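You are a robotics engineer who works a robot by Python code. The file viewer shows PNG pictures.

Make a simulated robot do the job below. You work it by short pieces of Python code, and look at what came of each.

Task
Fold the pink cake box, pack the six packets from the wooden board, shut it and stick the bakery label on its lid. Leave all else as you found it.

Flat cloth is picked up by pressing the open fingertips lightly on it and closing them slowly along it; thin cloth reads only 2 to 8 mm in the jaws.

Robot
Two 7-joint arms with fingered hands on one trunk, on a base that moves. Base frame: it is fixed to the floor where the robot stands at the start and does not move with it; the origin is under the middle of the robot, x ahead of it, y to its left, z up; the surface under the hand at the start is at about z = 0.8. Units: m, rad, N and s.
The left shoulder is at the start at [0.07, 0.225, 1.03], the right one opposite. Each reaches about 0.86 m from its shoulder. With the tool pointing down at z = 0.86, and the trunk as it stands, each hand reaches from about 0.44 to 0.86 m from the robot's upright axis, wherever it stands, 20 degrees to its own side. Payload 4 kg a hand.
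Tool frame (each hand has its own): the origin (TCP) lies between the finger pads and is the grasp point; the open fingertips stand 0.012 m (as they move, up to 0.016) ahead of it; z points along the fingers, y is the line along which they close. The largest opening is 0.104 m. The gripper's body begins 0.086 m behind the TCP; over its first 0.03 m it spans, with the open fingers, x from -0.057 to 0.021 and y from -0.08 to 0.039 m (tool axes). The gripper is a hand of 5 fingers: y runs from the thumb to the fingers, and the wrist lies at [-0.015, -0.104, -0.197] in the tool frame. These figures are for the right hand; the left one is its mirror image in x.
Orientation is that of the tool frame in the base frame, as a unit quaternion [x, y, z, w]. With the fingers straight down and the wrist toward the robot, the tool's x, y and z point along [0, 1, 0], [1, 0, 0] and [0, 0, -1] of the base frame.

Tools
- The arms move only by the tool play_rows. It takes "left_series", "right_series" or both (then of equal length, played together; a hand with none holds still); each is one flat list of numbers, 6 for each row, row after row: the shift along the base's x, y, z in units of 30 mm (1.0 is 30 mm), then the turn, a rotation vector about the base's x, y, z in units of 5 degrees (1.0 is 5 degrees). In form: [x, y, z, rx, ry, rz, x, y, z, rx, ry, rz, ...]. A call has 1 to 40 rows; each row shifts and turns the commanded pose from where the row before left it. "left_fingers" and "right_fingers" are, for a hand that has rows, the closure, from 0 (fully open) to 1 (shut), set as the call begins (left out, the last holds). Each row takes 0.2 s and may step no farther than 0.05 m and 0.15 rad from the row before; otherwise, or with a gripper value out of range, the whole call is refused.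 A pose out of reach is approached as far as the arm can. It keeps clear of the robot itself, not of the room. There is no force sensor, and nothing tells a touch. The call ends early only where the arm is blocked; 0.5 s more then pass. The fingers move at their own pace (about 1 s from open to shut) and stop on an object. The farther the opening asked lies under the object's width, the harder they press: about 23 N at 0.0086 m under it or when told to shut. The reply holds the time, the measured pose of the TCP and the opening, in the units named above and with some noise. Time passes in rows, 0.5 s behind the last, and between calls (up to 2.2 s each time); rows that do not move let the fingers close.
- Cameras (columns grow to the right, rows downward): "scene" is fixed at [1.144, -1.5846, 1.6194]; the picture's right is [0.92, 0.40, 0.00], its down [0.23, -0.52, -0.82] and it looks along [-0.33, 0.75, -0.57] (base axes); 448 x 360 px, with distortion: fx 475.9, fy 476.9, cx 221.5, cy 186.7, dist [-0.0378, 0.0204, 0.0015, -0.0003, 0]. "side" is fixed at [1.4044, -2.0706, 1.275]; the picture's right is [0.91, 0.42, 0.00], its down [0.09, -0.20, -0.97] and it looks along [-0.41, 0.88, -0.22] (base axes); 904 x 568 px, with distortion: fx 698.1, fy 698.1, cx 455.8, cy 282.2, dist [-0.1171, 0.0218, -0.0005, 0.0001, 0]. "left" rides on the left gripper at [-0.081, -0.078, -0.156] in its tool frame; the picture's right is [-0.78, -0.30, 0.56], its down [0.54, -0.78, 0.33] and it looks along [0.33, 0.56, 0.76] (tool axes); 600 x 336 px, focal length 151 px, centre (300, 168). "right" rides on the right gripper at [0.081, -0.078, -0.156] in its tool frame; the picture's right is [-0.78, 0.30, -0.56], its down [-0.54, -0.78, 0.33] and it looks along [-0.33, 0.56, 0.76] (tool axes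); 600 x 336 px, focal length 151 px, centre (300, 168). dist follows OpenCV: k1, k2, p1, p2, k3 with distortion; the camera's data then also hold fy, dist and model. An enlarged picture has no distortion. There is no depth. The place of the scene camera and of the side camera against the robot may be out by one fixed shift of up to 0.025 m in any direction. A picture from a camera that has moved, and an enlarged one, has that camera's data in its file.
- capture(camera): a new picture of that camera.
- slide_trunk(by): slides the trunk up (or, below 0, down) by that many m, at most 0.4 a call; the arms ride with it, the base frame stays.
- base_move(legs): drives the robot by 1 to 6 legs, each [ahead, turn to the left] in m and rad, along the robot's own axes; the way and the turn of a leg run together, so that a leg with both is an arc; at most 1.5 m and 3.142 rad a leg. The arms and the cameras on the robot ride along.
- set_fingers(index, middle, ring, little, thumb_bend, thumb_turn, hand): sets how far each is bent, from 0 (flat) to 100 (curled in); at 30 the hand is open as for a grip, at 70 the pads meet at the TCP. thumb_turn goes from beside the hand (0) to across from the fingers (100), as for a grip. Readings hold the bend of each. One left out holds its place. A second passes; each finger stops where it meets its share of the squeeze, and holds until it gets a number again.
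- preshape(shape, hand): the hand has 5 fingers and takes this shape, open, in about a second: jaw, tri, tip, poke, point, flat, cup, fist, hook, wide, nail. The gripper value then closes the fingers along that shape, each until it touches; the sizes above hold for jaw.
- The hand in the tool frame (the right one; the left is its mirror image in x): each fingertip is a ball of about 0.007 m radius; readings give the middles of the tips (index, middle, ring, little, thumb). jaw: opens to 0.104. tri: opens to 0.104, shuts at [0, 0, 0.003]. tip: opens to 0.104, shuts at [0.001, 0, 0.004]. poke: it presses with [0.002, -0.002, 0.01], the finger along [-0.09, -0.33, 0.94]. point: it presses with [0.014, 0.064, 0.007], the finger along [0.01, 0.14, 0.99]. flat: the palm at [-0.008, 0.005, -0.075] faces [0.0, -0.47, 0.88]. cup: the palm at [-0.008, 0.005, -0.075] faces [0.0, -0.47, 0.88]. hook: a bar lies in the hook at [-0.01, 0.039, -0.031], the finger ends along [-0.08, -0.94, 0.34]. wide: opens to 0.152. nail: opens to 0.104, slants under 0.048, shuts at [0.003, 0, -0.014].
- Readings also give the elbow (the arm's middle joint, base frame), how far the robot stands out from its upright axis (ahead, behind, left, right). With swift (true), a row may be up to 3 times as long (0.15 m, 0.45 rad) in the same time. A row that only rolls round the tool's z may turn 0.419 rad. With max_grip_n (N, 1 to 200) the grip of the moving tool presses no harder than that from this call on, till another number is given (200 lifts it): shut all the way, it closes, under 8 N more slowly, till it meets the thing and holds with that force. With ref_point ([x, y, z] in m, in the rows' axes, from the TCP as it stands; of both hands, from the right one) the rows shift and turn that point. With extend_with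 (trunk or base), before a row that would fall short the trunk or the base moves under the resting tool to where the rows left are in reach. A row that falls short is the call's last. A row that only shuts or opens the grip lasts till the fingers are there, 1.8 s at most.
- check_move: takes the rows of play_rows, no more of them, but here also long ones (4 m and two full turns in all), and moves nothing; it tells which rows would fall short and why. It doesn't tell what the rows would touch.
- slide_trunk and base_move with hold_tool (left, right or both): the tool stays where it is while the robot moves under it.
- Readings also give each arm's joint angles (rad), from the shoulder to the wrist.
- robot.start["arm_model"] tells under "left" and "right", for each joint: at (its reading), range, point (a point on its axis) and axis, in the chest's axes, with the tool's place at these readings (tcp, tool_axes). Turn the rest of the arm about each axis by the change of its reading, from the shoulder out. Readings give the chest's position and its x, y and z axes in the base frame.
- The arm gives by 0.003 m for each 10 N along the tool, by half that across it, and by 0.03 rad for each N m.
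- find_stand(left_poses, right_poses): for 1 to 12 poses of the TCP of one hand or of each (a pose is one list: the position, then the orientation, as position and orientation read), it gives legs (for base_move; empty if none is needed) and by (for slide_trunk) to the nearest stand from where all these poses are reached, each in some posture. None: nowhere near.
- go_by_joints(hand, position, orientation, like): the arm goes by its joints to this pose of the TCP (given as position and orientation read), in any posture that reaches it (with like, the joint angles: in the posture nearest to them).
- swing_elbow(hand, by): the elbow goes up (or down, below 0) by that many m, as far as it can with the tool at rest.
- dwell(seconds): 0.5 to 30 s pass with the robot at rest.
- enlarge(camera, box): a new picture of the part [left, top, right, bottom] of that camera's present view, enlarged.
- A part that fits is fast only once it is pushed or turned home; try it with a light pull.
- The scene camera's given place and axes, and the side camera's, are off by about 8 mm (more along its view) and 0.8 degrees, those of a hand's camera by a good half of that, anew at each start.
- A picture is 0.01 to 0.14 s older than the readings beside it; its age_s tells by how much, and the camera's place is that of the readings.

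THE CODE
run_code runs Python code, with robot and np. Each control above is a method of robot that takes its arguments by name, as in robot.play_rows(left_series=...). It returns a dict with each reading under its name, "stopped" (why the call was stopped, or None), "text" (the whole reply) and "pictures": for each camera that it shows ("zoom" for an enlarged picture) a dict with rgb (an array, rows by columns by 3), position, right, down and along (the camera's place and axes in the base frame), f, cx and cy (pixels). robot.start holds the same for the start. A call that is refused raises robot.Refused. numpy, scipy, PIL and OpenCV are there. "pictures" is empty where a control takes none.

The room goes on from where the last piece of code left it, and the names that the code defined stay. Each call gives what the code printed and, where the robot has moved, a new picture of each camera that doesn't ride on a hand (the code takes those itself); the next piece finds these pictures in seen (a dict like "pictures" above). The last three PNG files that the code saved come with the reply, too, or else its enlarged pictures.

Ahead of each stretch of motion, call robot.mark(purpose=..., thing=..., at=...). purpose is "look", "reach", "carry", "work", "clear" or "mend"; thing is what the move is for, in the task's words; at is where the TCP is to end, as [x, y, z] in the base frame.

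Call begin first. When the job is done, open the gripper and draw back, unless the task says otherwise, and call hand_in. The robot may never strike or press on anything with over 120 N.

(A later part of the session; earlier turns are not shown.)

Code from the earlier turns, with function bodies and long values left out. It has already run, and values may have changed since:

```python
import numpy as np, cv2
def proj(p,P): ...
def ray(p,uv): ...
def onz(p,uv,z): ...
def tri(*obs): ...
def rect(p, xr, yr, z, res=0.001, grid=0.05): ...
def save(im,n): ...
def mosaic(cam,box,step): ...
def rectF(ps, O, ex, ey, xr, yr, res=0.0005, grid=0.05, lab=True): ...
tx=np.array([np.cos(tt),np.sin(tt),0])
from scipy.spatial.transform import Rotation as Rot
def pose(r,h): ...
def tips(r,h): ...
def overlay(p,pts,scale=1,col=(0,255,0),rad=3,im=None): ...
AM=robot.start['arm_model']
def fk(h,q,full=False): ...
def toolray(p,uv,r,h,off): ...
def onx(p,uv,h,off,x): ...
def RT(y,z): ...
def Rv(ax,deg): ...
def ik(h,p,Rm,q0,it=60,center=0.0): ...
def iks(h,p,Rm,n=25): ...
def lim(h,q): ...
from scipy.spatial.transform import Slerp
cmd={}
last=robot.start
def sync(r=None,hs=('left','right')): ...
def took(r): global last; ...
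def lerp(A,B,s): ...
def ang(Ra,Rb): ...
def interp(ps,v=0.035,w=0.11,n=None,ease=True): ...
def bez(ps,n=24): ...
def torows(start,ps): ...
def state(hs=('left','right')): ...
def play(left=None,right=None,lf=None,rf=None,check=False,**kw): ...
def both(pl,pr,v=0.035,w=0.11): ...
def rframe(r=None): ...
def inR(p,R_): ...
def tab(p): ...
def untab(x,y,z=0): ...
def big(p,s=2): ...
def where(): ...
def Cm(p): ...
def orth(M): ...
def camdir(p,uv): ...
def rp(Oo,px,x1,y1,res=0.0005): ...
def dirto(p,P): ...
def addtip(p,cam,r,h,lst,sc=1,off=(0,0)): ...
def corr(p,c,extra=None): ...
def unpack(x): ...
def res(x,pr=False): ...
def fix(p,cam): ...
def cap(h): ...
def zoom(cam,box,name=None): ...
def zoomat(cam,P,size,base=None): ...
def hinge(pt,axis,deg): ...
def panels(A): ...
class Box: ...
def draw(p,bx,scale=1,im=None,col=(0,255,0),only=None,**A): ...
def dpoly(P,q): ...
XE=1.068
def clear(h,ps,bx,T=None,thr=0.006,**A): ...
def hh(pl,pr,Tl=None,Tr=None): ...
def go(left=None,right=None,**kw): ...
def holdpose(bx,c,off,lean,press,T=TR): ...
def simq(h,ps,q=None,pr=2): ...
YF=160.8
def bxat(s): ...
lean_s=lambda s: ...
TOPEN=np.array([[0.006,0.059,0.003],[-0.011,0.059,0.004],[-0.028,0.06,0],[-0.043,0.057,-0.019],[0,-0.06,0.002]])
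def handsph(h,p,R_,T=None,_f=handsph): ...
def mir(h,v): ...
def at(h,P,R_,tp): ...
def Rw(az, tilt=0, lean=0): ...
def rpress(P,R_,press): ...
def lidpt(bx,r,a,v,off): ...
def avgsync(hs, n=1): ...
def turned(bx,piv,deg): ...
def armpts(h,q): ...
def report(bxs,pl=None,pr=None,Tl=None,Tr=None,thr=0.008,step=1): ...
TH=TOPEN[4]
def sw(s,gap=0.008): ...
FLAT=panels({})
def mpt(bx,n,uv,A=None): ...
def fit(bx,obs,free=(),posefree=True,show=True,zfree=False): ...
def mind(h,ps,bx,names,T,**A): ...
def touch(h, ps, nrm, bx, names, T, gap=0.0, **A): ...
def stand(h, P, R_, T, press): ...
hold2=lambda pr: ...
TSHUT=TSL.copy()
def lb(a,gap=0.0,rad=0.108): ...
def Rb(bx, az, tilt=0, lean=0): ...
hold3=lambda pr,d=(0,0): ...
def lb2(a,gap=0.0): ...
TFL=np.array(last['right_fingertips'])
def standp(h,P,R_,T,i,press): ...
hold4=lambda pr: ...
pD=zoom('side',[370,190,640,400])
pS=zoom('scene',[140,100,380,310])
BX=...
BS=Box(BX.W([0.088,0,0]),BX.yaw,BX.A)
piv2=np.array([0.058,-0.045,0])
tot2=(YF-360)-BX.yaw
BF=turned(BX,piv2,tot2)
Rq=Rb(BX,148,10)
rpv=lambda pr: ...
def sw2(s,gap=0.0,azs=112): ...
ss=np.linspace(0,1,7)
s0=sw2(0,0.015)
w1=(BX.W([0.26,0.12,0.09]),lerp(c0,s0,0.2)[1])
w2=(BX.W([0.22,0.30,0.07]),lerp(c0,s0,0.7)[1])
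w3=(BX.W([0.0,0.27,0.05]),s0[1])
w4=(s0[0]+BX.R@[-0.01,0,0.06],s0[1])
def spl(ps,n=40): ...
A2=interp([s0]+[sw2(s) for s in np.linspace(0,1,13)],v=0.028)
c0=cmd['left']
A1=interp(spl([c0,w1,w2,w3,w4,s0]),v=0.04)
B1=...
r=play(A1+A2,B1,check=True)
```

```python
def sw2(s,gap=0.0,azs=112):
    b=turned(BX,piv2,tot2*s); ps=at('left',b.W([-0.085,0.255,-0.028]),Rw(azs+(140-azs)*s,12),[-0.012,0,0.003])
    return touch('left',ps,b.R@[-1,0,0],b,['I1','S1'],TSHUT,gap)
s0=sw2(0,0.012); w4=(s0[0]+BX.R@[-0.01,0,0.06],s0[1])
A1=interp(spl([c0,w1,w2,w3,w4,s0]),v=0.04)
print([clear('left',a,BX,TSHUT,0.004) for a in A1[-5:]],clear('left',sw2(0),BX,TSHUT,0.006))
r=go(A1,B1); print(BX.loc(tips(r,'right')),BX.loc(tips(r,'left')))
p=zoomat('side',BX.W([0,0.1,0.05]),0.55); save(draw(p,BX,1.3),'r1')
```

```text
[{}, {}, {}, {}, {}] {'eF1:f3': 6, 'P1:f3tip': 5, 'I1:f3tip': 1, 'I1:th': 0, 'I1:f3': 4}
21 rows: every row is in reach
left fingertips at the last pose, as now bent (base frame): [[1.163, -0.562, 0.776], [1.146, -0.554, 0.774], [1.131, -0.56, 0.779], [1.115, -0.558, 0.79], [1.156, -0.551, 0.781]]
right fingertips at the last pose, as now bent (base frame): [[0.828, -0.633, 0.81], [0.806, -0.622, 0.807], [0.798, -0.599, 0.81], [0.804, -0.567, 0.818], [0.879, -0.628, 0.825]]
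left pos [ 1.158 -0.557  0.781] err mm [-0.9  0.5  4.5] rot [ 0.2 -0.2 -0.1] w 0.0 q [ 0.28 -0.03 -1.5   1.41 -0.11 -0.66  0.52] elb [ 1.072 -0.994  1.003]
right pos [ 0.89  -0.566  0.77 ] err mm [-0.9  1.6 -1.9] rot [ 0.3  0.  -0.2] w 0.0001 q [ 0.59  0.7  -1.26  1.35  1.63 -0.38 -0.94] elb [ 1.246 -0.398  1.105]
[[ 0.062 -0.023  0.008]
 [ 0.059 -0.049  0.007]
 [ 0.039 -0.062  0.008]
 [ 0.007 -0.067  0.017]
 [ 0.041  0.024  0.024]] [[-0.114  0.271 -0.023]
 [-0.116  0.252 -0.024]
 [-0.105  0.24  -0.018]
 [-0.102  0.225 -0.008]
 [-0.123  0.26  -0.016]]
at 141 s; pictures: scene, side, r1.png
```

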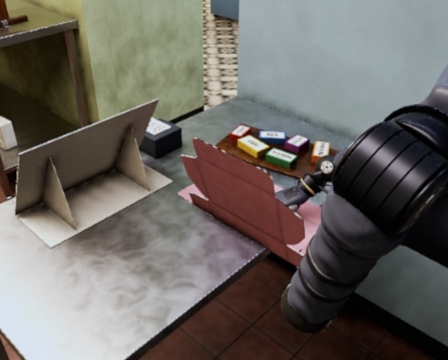

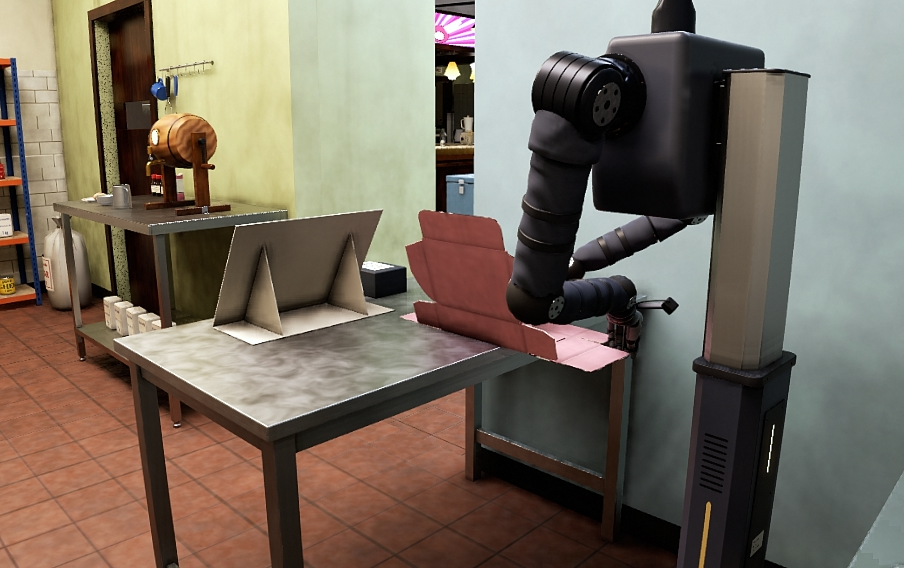

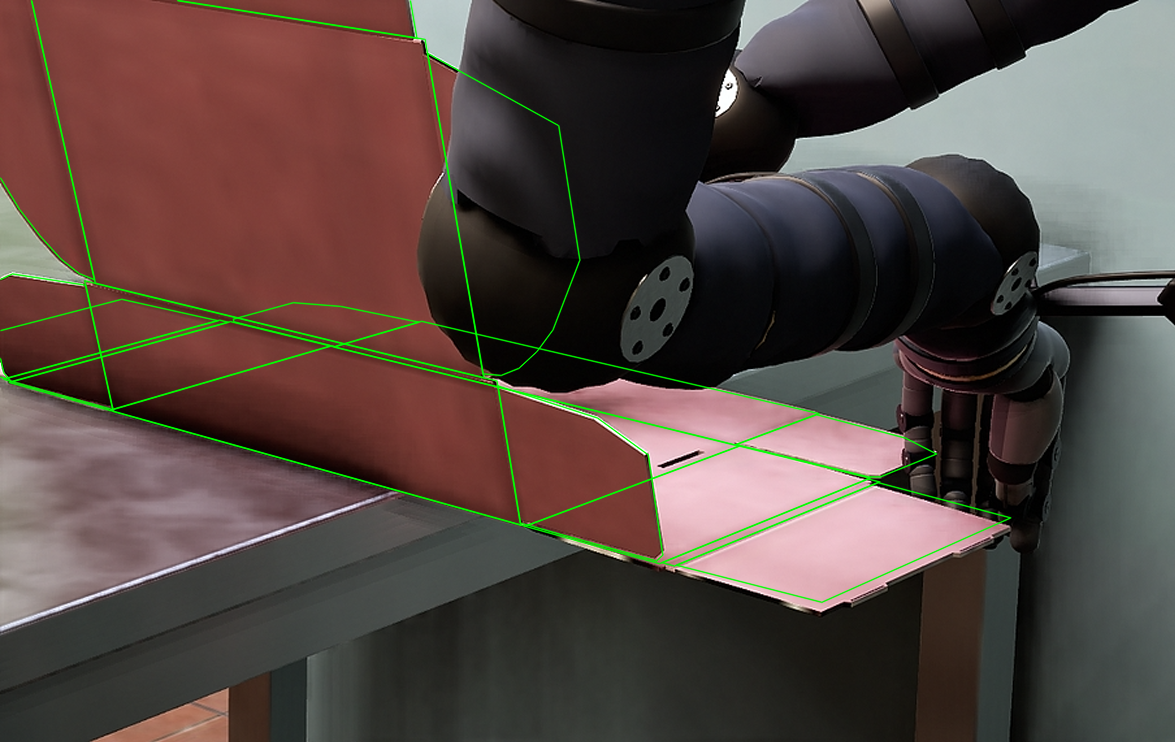

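```python
cmd['left']=(cmd['left'][0]+[-0.0005,0,0.004],cmd['left'][1])
robot.mark(purpose='work',thing='pink cake box',at=list(sw2(1)[0]))
r=go(interp([cmd['left']]+[sw2(s) for s in np.linspace(0,0.6,8)],v=0.026))
b=turned(BX,piv2,tot2*0.6); pS=zoom('scene',[110,100,370,330]); save(draw(pS,b,2.5),'r1'); print(b.loc(tips(r,'right')))
```

```text
14 rows: every row is in reach
left fingertips at the last pose, as now bent (base frame): [[1.082, -0.856, 0.772], [1.064, -0.853, 0.77], [1.051, -0.863, 0.775], [1.035, -0.866, 0.786], [1.072, -0.847, 0.778]]
left pos [ 1.077 -0.854  0.774] err mm [ 0.2 -0.5 -2.2] rot [ 0.4 -0.3  0.2] w 0.0 q [-0.14  0.79 -1.21  1.99 -0.58 -0.48  0.94] elb [ 1.091 -1.274  1.074]
[[ 0.043 -0.028  0.008]
 [ 0.061 -0.046  0.006]
 [ 0.061 -0.07   0.008]
 [ 0.047 -0.099  0.017]
 [-0.007 -0.018  0.024]]
at 144 s; pictures: scene, side, r1.png
```

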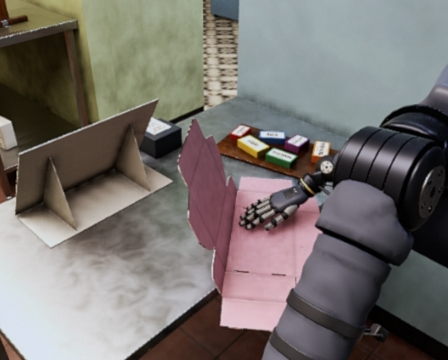

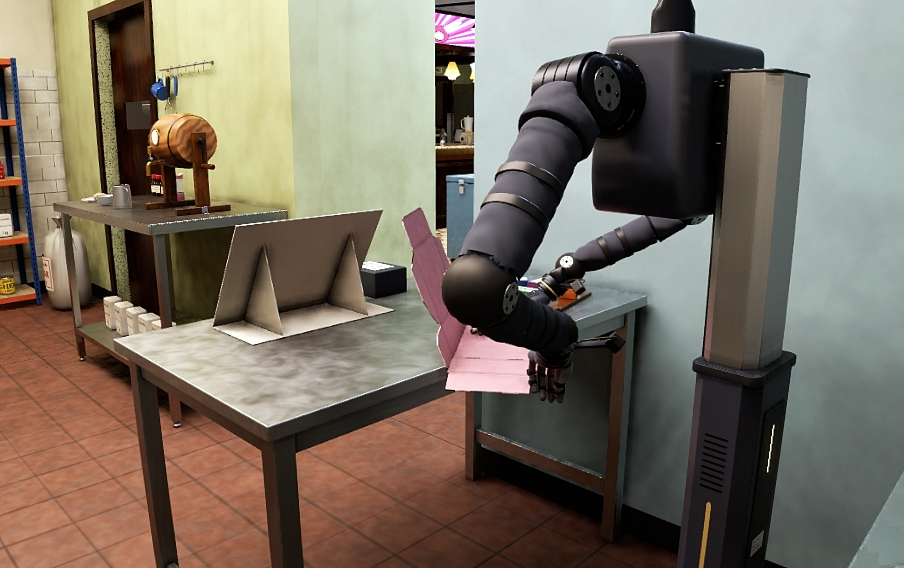

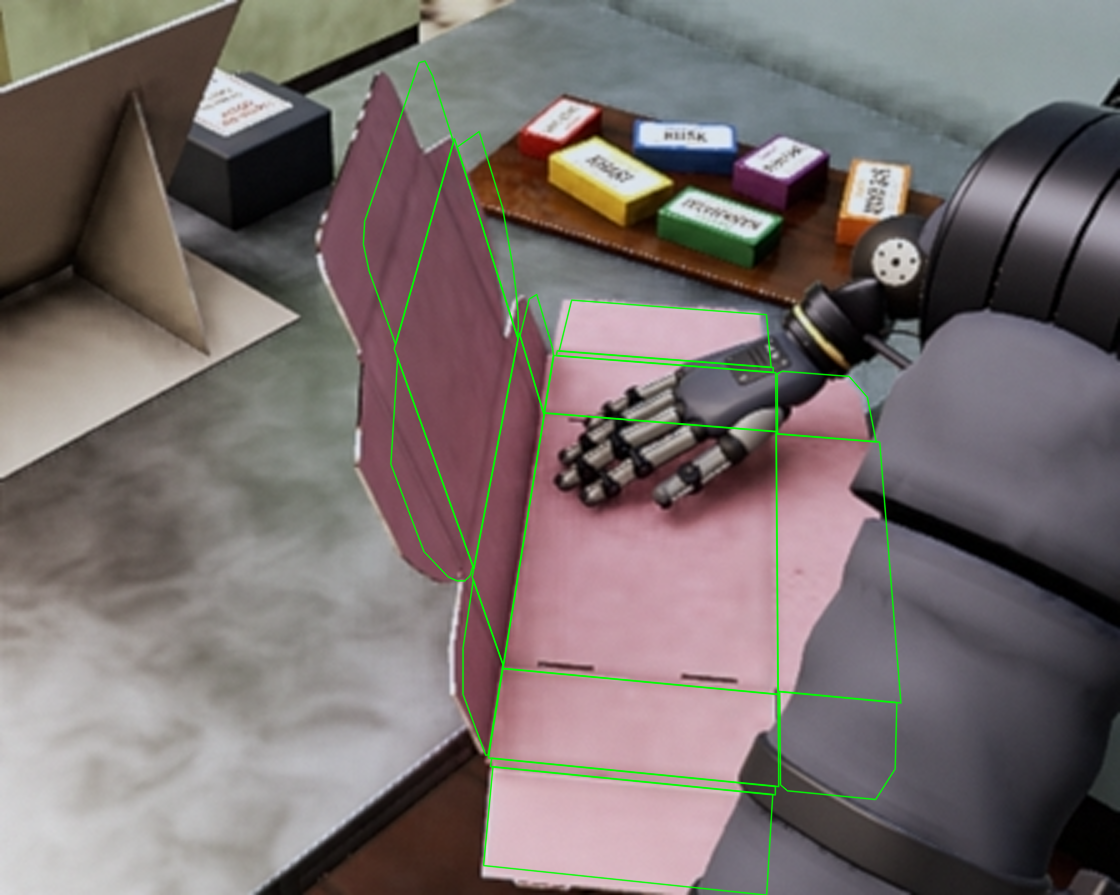

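```python
r=go(interp([cmd['left']]+[sw2(s) for s in np.linspace(0.6,1.0,6)],v=0.026))
b=turned(BX,piv2,tot2); pS=zoom('scene',[110,100,370,330]); save(draw(pS,b,2.5,B=68),'r1'); print(b.loc(tips(r,'right')))
pD=zoom('side',[360,190,640,420]); save(draw(pD,b,1.3,B=68),'r2')
```

```text
10 rows: every row is in reach
left fingertips at the last pose, as now bent (base frame): [[0.887, -0.957, 0.772], [0.868, -0.956, 0.77], [0.857, -0.97, 0.775], [0.843, -0.975, 0.787], [0.876, -0.95, 0.777]]
left pos [ 0.88  -0.956  0.777] err mm [-0.6 -1.3  0.5] rot [ 0.2 -0.4 -0.2] w 0.0 q [ 0.04  1.05 -1.03  1.8  -0.37 -0.17  1.14] elb [ 1.031 -1.311  1.143]
[[ 0.036 -0.04   0.008]
 [ 0.061 -0.044  0.005]
 [ 0.075 -0.063  0.008]
 [ 0.081 -0.095  0.017]
 [-0.01  -0.061  0.024]]
at 146 s; pictures: scene, side, r1.png, r2.png
```

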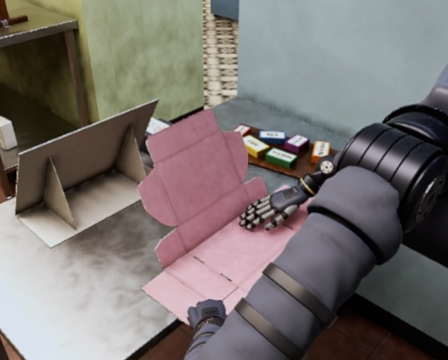

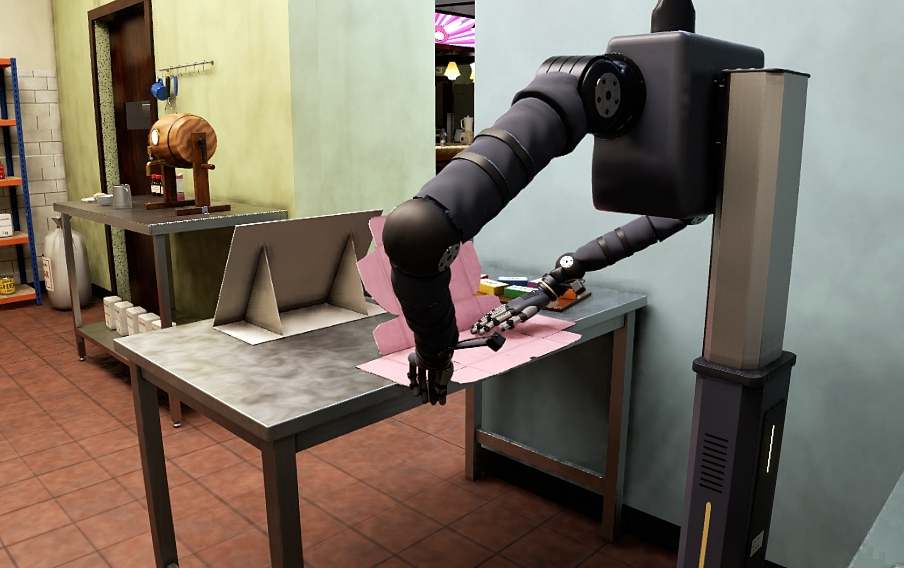

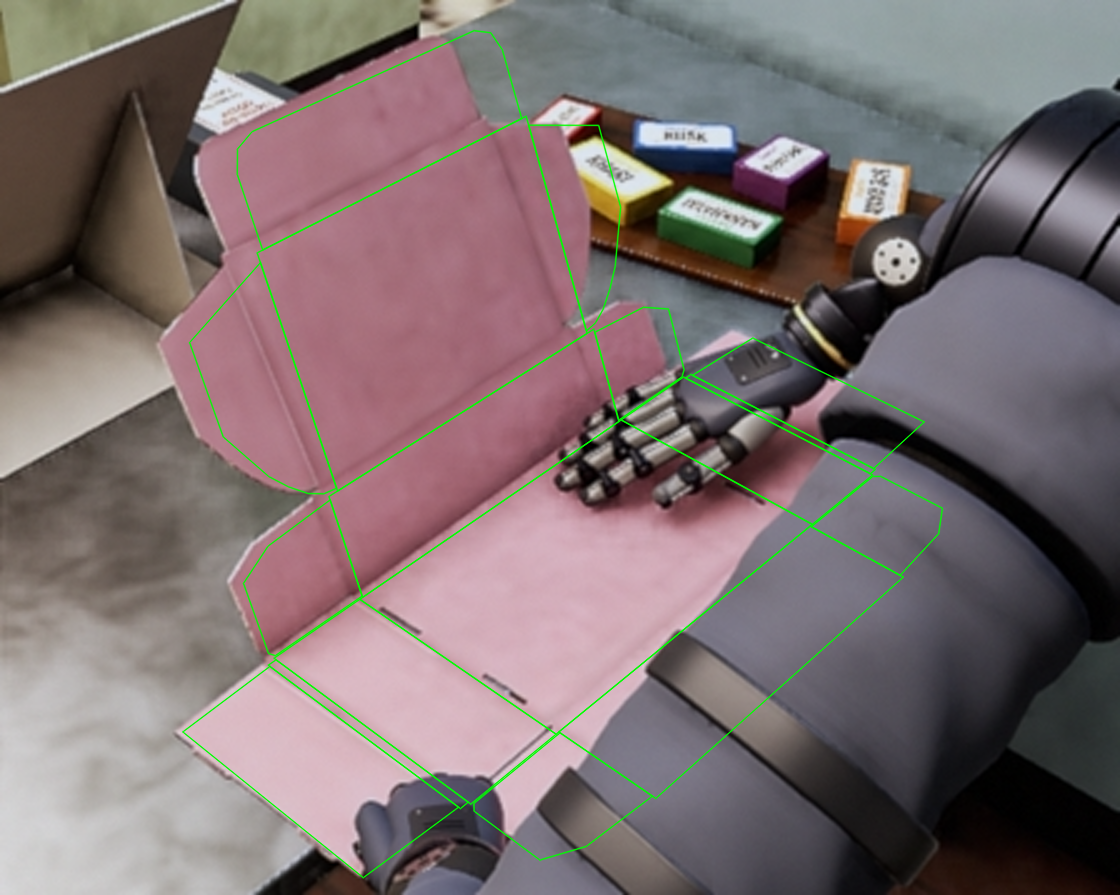

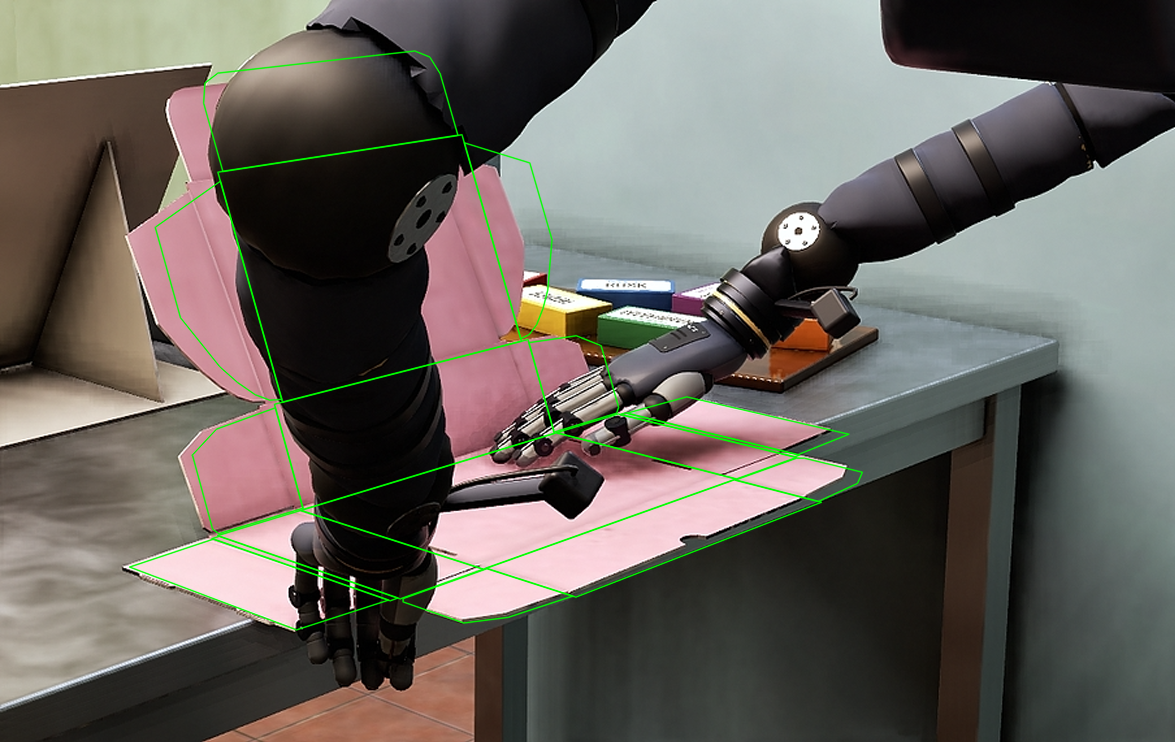

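```python
print(BX.A)
b=turned(BX,piv2,tot2); b.A['B']=63
pS=zoomat('scene',b.W([0.1,0,0.05]),0.95); pD=zoomat('side',b.W([0.1,0,0.05]),0.8)
pl=cap('left'); pr=cap('right')
save(draw(pS,b,2.5),'a'); save(draw(pD,b,1.3),'b')
save(np.vstack([draw(pl,b,2),draw(pr,b,2)]),'c')
```

```text
{'B': np.float64(74.58960158793273), 'L': np.float64(-0.5392450948299862)}
at 146 s; pictures: a.png, b.png, c.png
```

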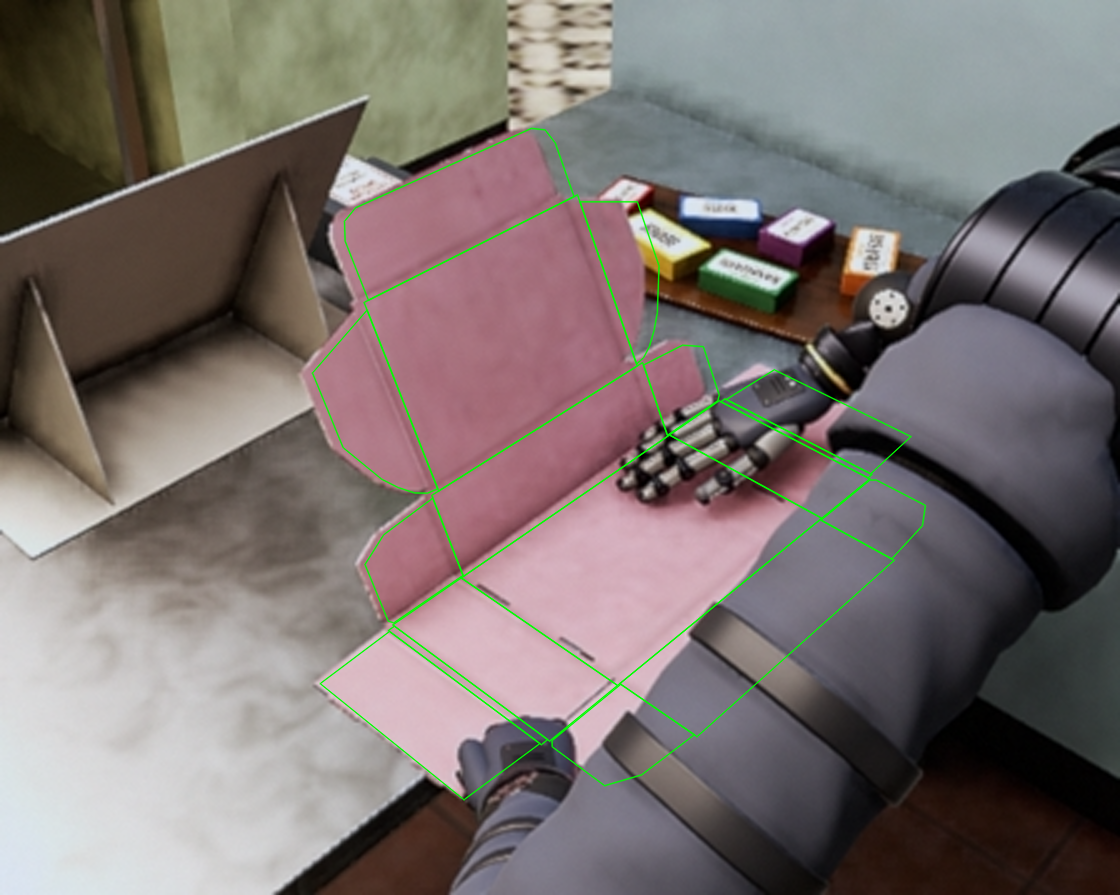

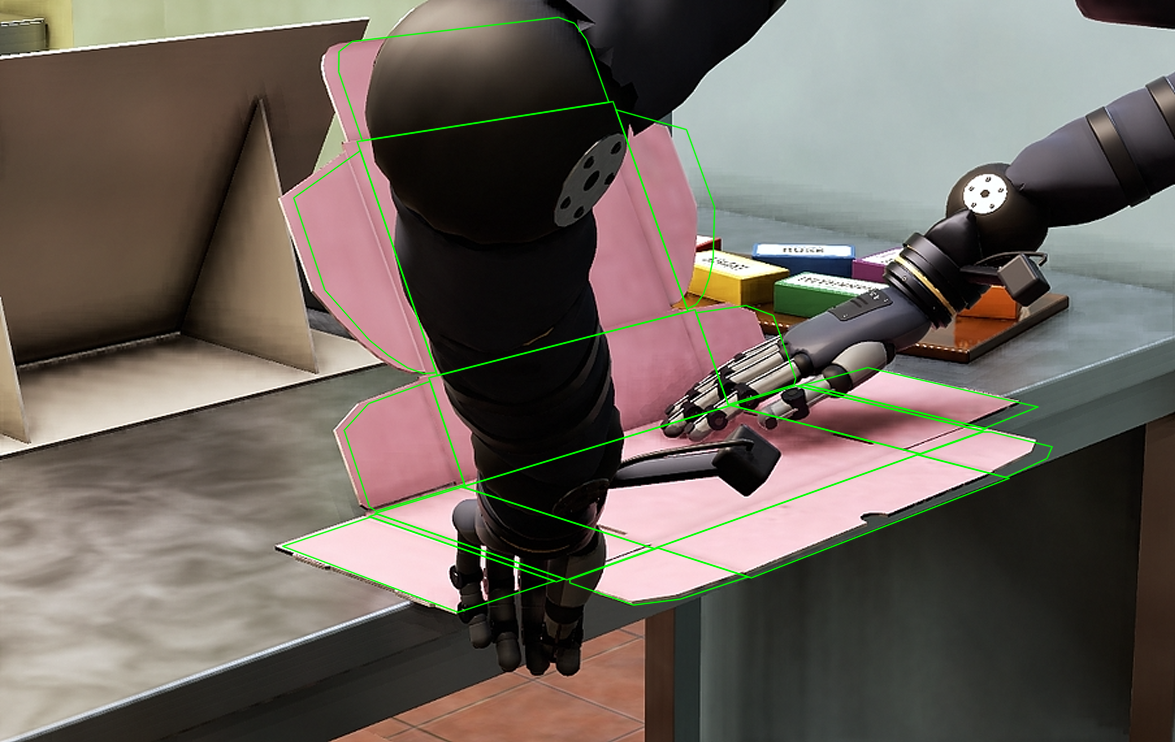

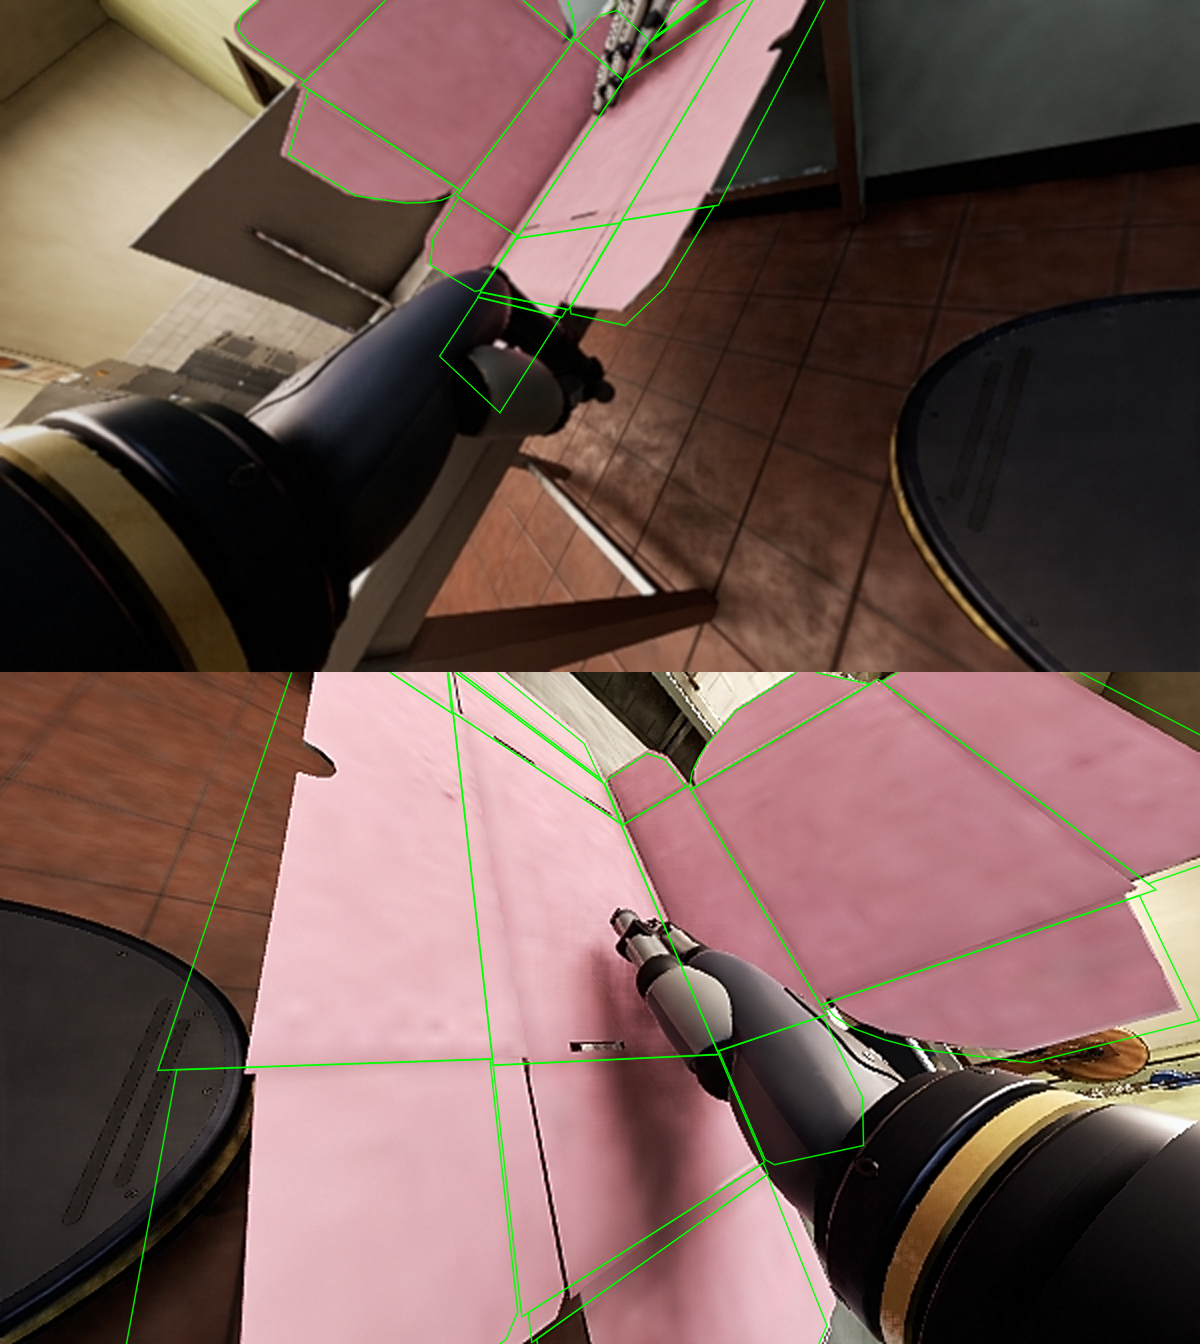

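```python
obs=[(pS,2.5,(315,685),'I1',(.078,.285)),(pS,2.5,(301,372),'W1',(.294,.188)),(pS,2.5,(356,566),'eB1',(.1405,.209)),(pS,2.5,(494,594),'base',(.0446,.1266)),(pS,2.5,(577,649),'base',(-.0446,.1266)),(pS,2.5,(613,680),'base',(-.085,.131)),(pS,2.5,(358,303),'L',(.3245,.1225)),
(pD,1.3,(275,547),'I1',(.078,.285)),(pD,1.3,(279,198),'W1',(.294,.188)),(pD,1.3,(334,431),'eB1',(.1405,.209)),(pD,1.3,(1034,440),'eF2',(-.1405,-.209)),(pD,1.3,(1017,401),'I2',(-.078,-.285)),
(pr,2,(597,374),'base',(-.0446,-.1266)),(pr,2,(525,388),'base',(-.085,-.131)),(pr,2,(247,395),'F',(-.1595,-.13)),(pr,2,(514,78),'base',(-.0446,.1266)),(pr,2,(1180,338),'W2',(.294,-.188)),
(pl,2,(583,215),'base',(-.0446,.1266)),(pl,2,(705,195),'F',(-.1595,.13)),(pl,2,(281,154),'W1',(.294,.188))]
b2=fit(b,obs,free=('B','L','F'))
BX=b2
save(draw(pS,b2,2.5),'a'); save(draw(pD,b2,1.3),'b')
save(np.vstack([draw(pl,b2,2),draw(pr,b2,2)]),'c')
for v in (-.285,-.13,0,.13,.285):
    # table edge u at this v
    P0=BX.W([0,v,0]); u=(XE-P0@tx)/(BX.R[:,0]@tx); print(v,round(u,4))
o,Q=rframe(); print('robot in box',BX.loc(o+[0,0,0.8]), np.degrees(np.arctan2(*(BX.R.T@Q[:,0])[[1,0]])))
for h in cmd: print(h,BX.loc(cmd[h][0]),(BX.R.T@cmd[h][1]).round(2)); print(BX.loc(tips(last,h)))
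```

```text
box [ 1.016 -0.368] yaw -178.4 {'B': 62.1, 'L': 2.4, 'F': 3.7} res [0.6 2.6 1.1 1.7 0.8 0.6 2.5 0.4 3.4 0.5 2.7 0.7 0.8 0.5 1.  3.8 1.  6.3 0.7 3.5]
-0.285 -0.0602
-0.13 -0.0559
0 -0.0524
0.13 -0.0488
0.285 -0.0446
robot in box [-0.495  0.046 -0.001] -3.832684977944214
left [-0.123  0.248 -0.025] [[ 0.66  0.73  0.16]
 [ 0.75 -0.65 -0.14]
 [ 0.    0.21 -0.98]]
[[-0.13   0.248 -0.027]
 [-0.112  0.253 -0.029]
 [-0.105  0.27  -0.023]
 [-0.093  0.279 -0.011]
 [-0.117  0.245 -0.021]]
right [-0.016 -0.125 -0.03 ] [[-0.84  0.54  0.1 ]
 [ 0.55  0.82  0.15]
 [ 0.    0.17 -0.98]]
[[ 0.025 -0.043  0.008]
 [ 0.05  -0.047  0.005]
 [ 0.064 -0.066  0.008]
 [ 0.069 -0.099  0.017]
 [-0.021 -0.062  0.024]]
at 146 s; pictures: a.png, b.png, c.png
```

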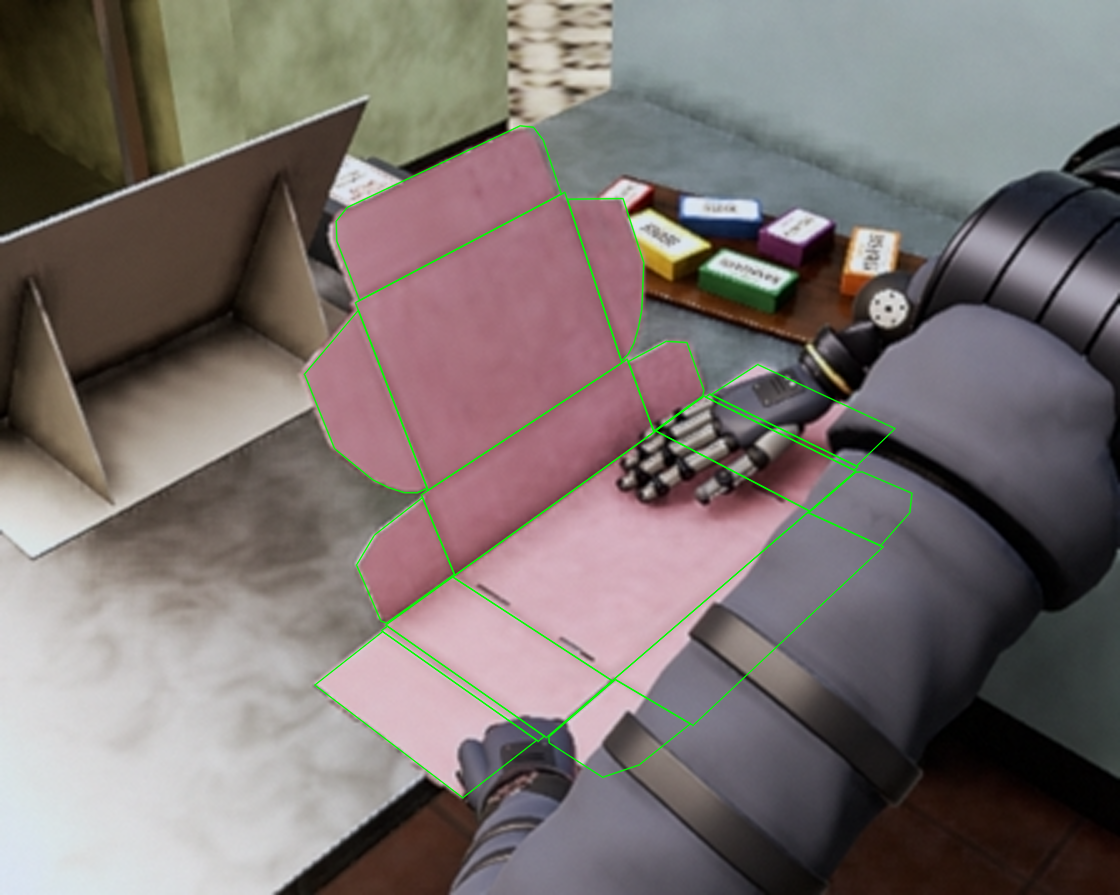

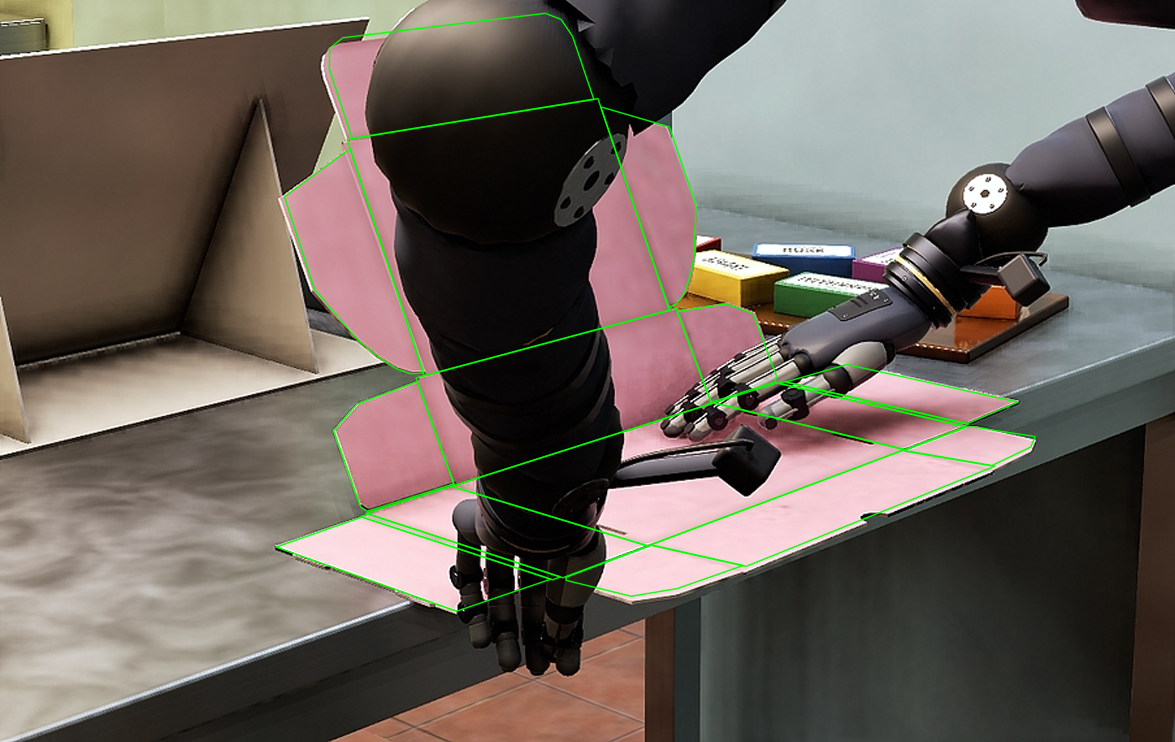

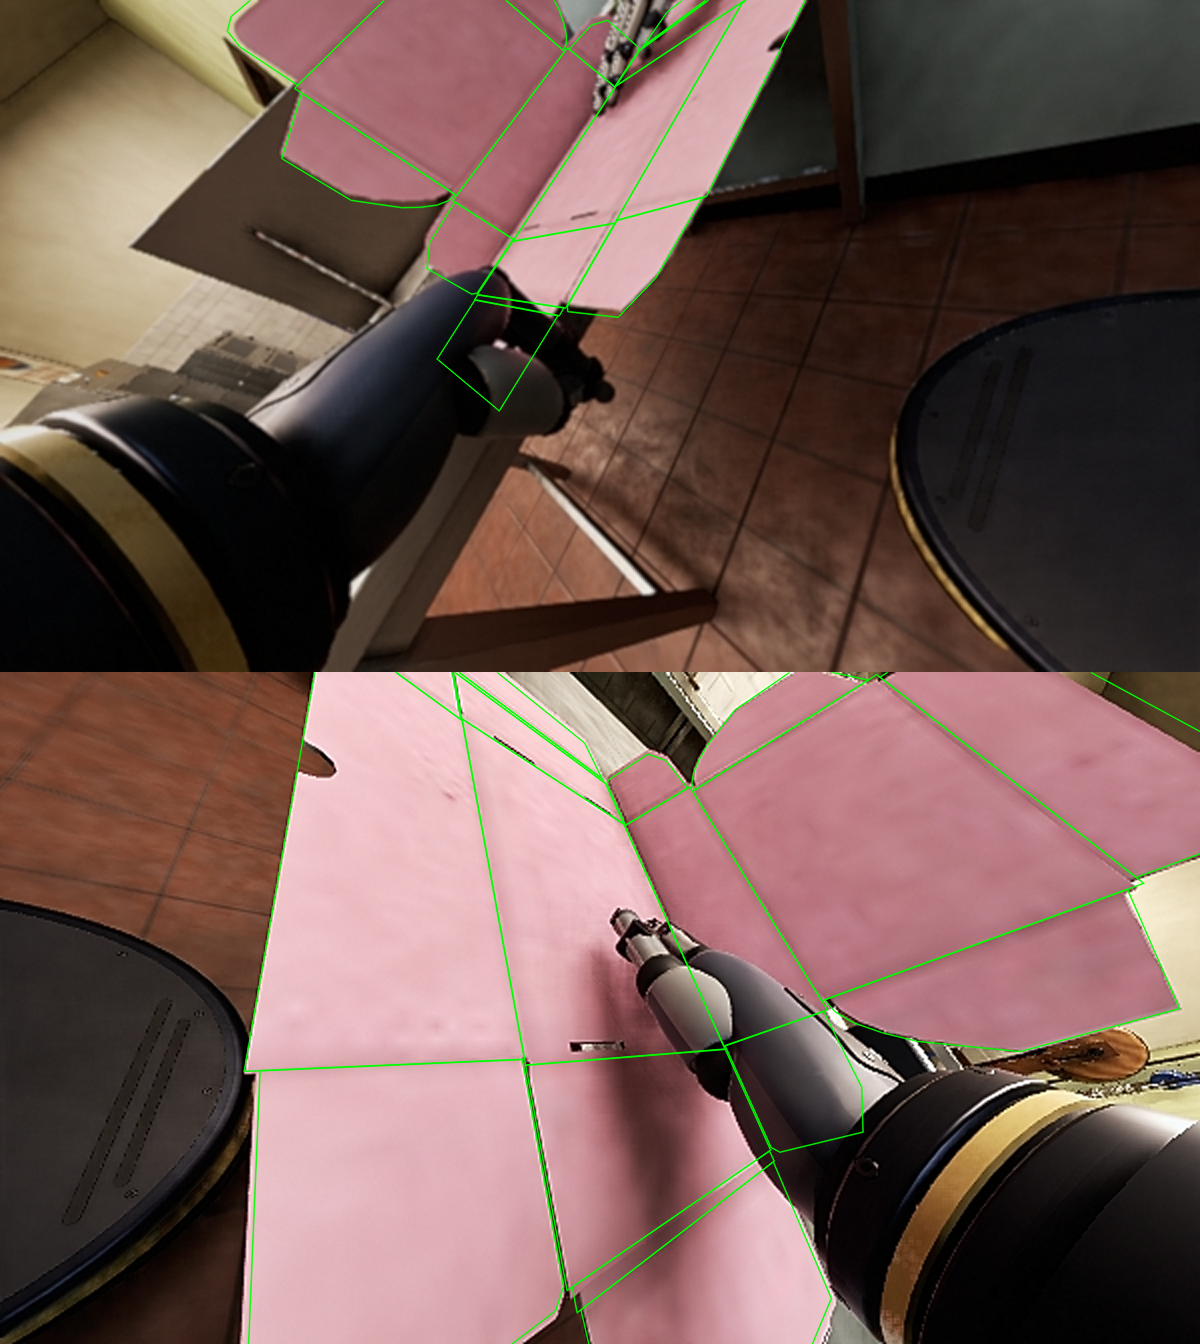

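```python
BX.A['F']=0; BX.A['L']=1
print(np.array(AM['left']['range'])); print(np.array(AM['right']['range']))
HA=np.array([0,0.467,0.884])
MV=np.diag([1,-1,1.]); MX=np.diag([-1,1,1.])
def Rh(h,bx,az,desc,roll=0):
    # given for the left hand in box axes (az = where the wrist is, 90 left, 180 near); mirrored for the right
    y=Rv([0,0,1],az+180)@[1,0,0]; R_=RT(y,[0,0,-1])@Rv([1,0,0],-(62.2-desc))@Rv(HA,-roll)
    if h=='right': R_=MV@R_@MX
    return bx.R@R_
def sg(h): return 1 if h=='left' else -1
def Wb(h,bx,p): return bx.W([p[0],sg(h)*p[1],p[2]])
def pn(bx,n,uv,**A):
    uv=np.array(uv,float); P=mpt(bx,n,uv,A); c=np.cross(mpt(bx,n,uv+[.01,0],A)-P,mpt(bx,n,uv+[0,.01],A)-P); return P,-c/np.linalg.norm(c)
def key(h,bx,n,uv,ori,T=TSHUT,i=0,gap=0.0,**A):
    P,nr=pn(bx,n,(uv[0],sg(h)*uv[1]),**A); return touch(h,at(h,P+nr*0.008,Rh(h,bx,*ori),T[i]),nr,bx,[n],T,gap,**A)
def cinfo(h,ps,bx,n,T=TSHUT,**A):
    P,r,lab=handsph(h,*ps,T); q=bx.polys(**A)[n]; d=dpoly(P,q)-r; i=d.argmin(); e=1e-4
    g=np.array([dpoly(P[i:i+1]+e*np.eye(3)[k],q)[0]-dpoly(P[i:i+1],q)[0] for k in range(3)])/e
    C=P[i]-g*(r[i]+d[i]+0.001); f=FLAT[n][:,:2]; M=np.linalg.lstsq(np.c_[f,np.ones(len(f))],q,rcond=None)[0]; uv=np.linalg.lstsq(M[:2].T,C-M[2],rcond=None)[0]
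    nr=pn(bx,n,uv,**A)[1]; return '%s at %s off-normal %d'%(lab[i],uv.round(3),np.degrees(np.arccos(np.clip(g@nr,-1,1))))
print((BX.R.T@Rh('left',BX,180,25,90)).round(2))
for ori in [(170,25,90),(170,20,90),(170,25,70),(170,15,60),(170,25,110),(180,25,90),(160,25,90),(170,10,45)]:
    k=key('left',BX,'F',(-0.138,0.06),ori,F=0); o,Q=rframe()
    q,e,pts=ik('left',Q.T@(k[0]-o)-[0,0,last['chest position'][2]],Q.T@k[1],last['left_joint angles'],center=0.1,it=80)
    print(ori,BX.loc(k[0]),cinfo('left',k,BX,'F',F=0),q.round(2),round(e,3),round(lim('left',q),2),'elb',pts[3],'wr',pts[5],'sh',pts[1])
```

```text
[[-1.152  2.967]
 [-0.401  2.566]
 [-2.566  2.566]
 [ 0.035  2.513]
 [-2.862  2.862]
 [-2.007  2.007]
 [-3.002  3.002]]
[[-1.152  2.967]
 [-0.401  2.566]
 [-2.566  2.566]
 [ 0.035  2.513]
 [-2.862  2.862]
 [-2.007  2.007]
 [-3.002  3.002]]
[[-0.42  0.42  0.8 ]
 [ 0.    0.88 -0.47]
 [-0.91 -0.2  -0.37]]
(170, 25, 90) [-0.146  0.061 -0.032] f0 at [-0.159  0.106] off-normal 27 [-0.59 -0.26 -0.21  1.47  0.69  0.35  0.57] 0.0 0.14 elb [-0.091  0.135 -0.274] wr [ 0.14   0.061 -0.469] sh [ 0.07   0.225 -0.   ]
(170, 20, 90) [-0.146  0.061 -0.028] f0 at [-0.159  0.106] off-normal 38 [-0.54 -0.14 -0.34  1.4   0.79  0.52  0.6 ] 0.0 0.26 elb [-0.081  0.171 -0.289] wr [ 0.134  0.061 -0.484] sh [ 0.07   0.225 -0.   ]
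(170, 25, 70) [-0.145  0.063 -0.054] f0 at [-0.159  0.118] off-normal 52 [-0.54 -0.22 -0.21  1.38  0.56  0.43  0.4 ] 0.0 0.18 elb [-0.078  0.148 -0.285] wr [ 0.141  0.068 -0.49 ] sh [ 0.07   0.225 -0.   ]
(170, 15, 60) [-0.144  0.064 -0.048] f0 at [-0.159  0.107] off-normal 58 [-0.45 -0.08 -0.38  1.23  0.59  0.73  0.37] 0.0 0.32 elb [-0.056  0.19  -0.304] wr [ 0.132  0.073 -0.521] sh [ 0.07   0.225 -0.   ]
(170, 25, 110) [-0.146  0.058 -0.017] f0 at [-0.159  0.096] off-normal 25 [-0.63 -0.3  -0.2   1.53  0.83  0.29  0.73] 0.0 0.1 elb [-0.098  0.123 -0.266] wr [ 0.14   0.053 -0.454] sh [ 0.07   0.225 -0.   ]
(180, 25, 90) [-0.146  0.06  -0.027] f0 at [-0.159  0.093] off-normal 33 [-0.49 -0.11 -0.52  1.42  1.3   0.76  0.23] 0.0 0.29 elb [-0.069  0.18  -0.296] wr [ 0.139  0.023 -0.465] sh [ 0.07   0.225 -0.   ]
(160, 25, 90) [-0.146  0.062 -0.04 ] f0 at [-0.159  0.13 ] off-normal 18 [-0.57 -0.18 -0.18  1.48  0.3   0.21  0.95] 0.0 0.22 elb [-0.087  0.162 -0.284] wr [ 0.147  0.098 -0.477] sh [ 0.07   0.225 -0.   ]
(170, 10, 45) [-0.143  0.066 -0.05 ] f1 at [-0.159  0.12 ] off-normal 3 [-0.4  -0.07 -0.41  1.12  0.49  0.87  0.24] 0.0 0.34 elb [-0.042  0.196 -0.31 ] wr [ 0.131  0.078 -0.54 ] sh [ 0.07   0.225 -0.   ]
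at 146 s; pictures: none, as the robot has not moved
```

```python
def Fkey(a):
    ori=(np.interp(a,[0,145],[174,168]),np.interp(a,[0,30,145],[0,4,28]),0); r=np.interp(a,[0,30,90,145],[0.054,0.056,0.058,0.060])
    return key('left',BX,'F',(-0.085-r,0.062),ori,T=TOPEN,i=1,F=a)
for a in (0,15,30,45,60,75,90,105,120,135,145):
    k=Fkey(a); print(a,BX.loc(k[0]+k[1]@mir('left',TOPEN[1])),cinfo('left',k,BX,'F',TOPEN,F=a),clear('left',k,BX,TOPEN,0.012,F=a))
simq('left',[Fkey(a) for a in (0,30,60,90,120,145)],pr=1)
HR=stand('right',BX.W([0.008,-0.04,0]),Rh('right',BX,100,62,0),TSHUT,0.005)
print(clear('right',HR,BX,TSHUT,0.03,F=145)); print(hh(Fkey(145),HR,TOPEN,TSHUT))
simq('right',interp([cmd['right'],HR]),pr=3)
```

```text
0 [-0.139  0.062 -0.028] f1 at [-0.159  0.065] off-normal 63 {'F:f3tip': 11, 'F:f1tip': 9, 'F:f2tip': 9, 'F:f2': 4, 'F:f1': 0}
15 [-0.144  0.062 -0.007] f1 at [-0.159  0.064] off-normal 17 {'F:f3tip': 10, 'F:f1tip': 5, 'F:f2tip': 6, 'F:f2': 4, 'F:f1': 0}
30 [-0.141  0.062  0.015] f1 at [-0.159  0.064] off-normal 41 {'F:f3tip': 6, 'F:f1tip': 1, 'F:f2tip': 2, 'F:f0': 11, 'F:f2': 4, 'F:f0tip': 8, 'F:f1': 0}
45 [-0.133  0.062  0.032] f1tip at [-0.155  0.063] off-normal 0 {'F:f3tip': 7, 'F:f1tip': 0, 'F:f2tip': 1, 'F:f2': 6, 'F:f0tip': 6, 'F:f1': 3}
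60 [-0.122  0.062  0.045] f2tip at [-0.145  0.079] off-normal 0 {'F:f3tip': 8, 'F:f1tip': 1, 'F:f2tip': 0, 'F:f2': 8, 'F:f0tip': 4, 'F:f1': 5}
75 [-0.109  0.062  0.053] f2tip at [-0.146  0.079] off-normal 0 {'F:f3tip': 11, 'F:f1tip': 1, 'F:f2tip': 0, 'F:f2': 12, 'F:f0tip': 4, 'F:f1': 9}
90 [-0.094  0.062  0.058] f2tip at [-0.147  0.079] off-normal 0 {'F:f1tip': 1, 'F:f2tip': 0, 'F:f0tip': 4}
105 [-0.078  0.062  0.059] f2tip at [-0.147  0.079] off-normal 0 {'F:f1tip': 0, 'F:f2tip': 0, 'F:f0tip': 4}
120 [-0.062  0.062  0.055] f1tip at [-0.144  0.062] off-normal 0 {'F:f1tip': 0, 'F:f2tip': 1, 'F:f0tip': 4}
135 [-0.048  0.062  0.048] f1tip at [-0.145  0.062] off-normal 0 {'F:f1tip': 0, 'F:f2tip': 1, 'F:f0tip': 3}
145 [-0.04   0.062  0.041] f1tip at [-0.145  0.062] off-normal 0 {'F:f1tip': 0, 'F:f2tip': 2, 'F:f0tip': 3}
0 [-0.25 -0.36  0.23  0.62 -0.4   1.37 -0.15] 0.0 0.04 elb [0.011 0.112 1.014] wr [0.1   0.054 0.723] 0.621
1 [-0.52 -0.25 -0.16  1.13 -0.08  1.01 -0.25] 0.0 0.15 elb [-0.071  0.139  1.033] wr [0.096 0.059 0.784] 0.561
2 [-0.6  -0.13 -0.35  1.45  0.22  0.7  -0.46] 0.0 0.27 elb [-0.099  0.176  1.039] wr [0.113 0.066 0.841] 0.505
3 [-0.6  -0.09 -0.38  1.63  0.46  0.45 -0.69] 0.0 0.31 elb [-0.101  0.188  1.038] wr [0.143 0.074 0.883] 0.467
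4 [-0.57 -0.16 -0.3   1.72  0.61  0.2  -0.87] 0.0 0.24 elb [-0.09   0.167  1.036] wr [0.179 0.081 0.908] 0.449
5 [-0.54 -0.26 -0.19  1.72  0.58  0.01 -0.92] 0.0 0.14 elb [-0.075  0.135  1.036] wr [0.208 0.086 0.917] 0.447
{'base:f3tip': 11, 'base:thtip': -1, 'base:f1tip': -3, 'base:th': 18, 'base:f2tip': -1, 'base:f0': 14, 'base:f2': 15, 'base:f3': 26, 'base:f0tip': -5, 'base:f1': 12, 'F:thtip': 29, 'F:th': 17, 'F:f0': 14, 'F:f0tip': 28, 'table:f0tip': -3}
(64, 'f0tip', 'f0')
0 [ 0.51  0.66 -1.1   1.36  1.51 -0.52 -0.93] 0.0 1.06 elb [ 0.211 -0.413  1.087] wr [ 0.443 -0.255  0.954] 0.523
3 [ 0.56  0.48 -0.96  1.3   1.31 -0.86 -0.98] 0.0 0.88 elb [ 0.24  -0.362  1.071] wr [ 0.488 -0.194  0.989] 0.534
5 [ 0.63  0.39 -0.98  1.24  1.28 -0.99 -1.01] 0.0 0.79 elb [ 0.262 -0.335  1.074] wr [ 0.51  -0.16   1.006] 0.544
at 146 s; pictures: none, as the robot has not moved
```

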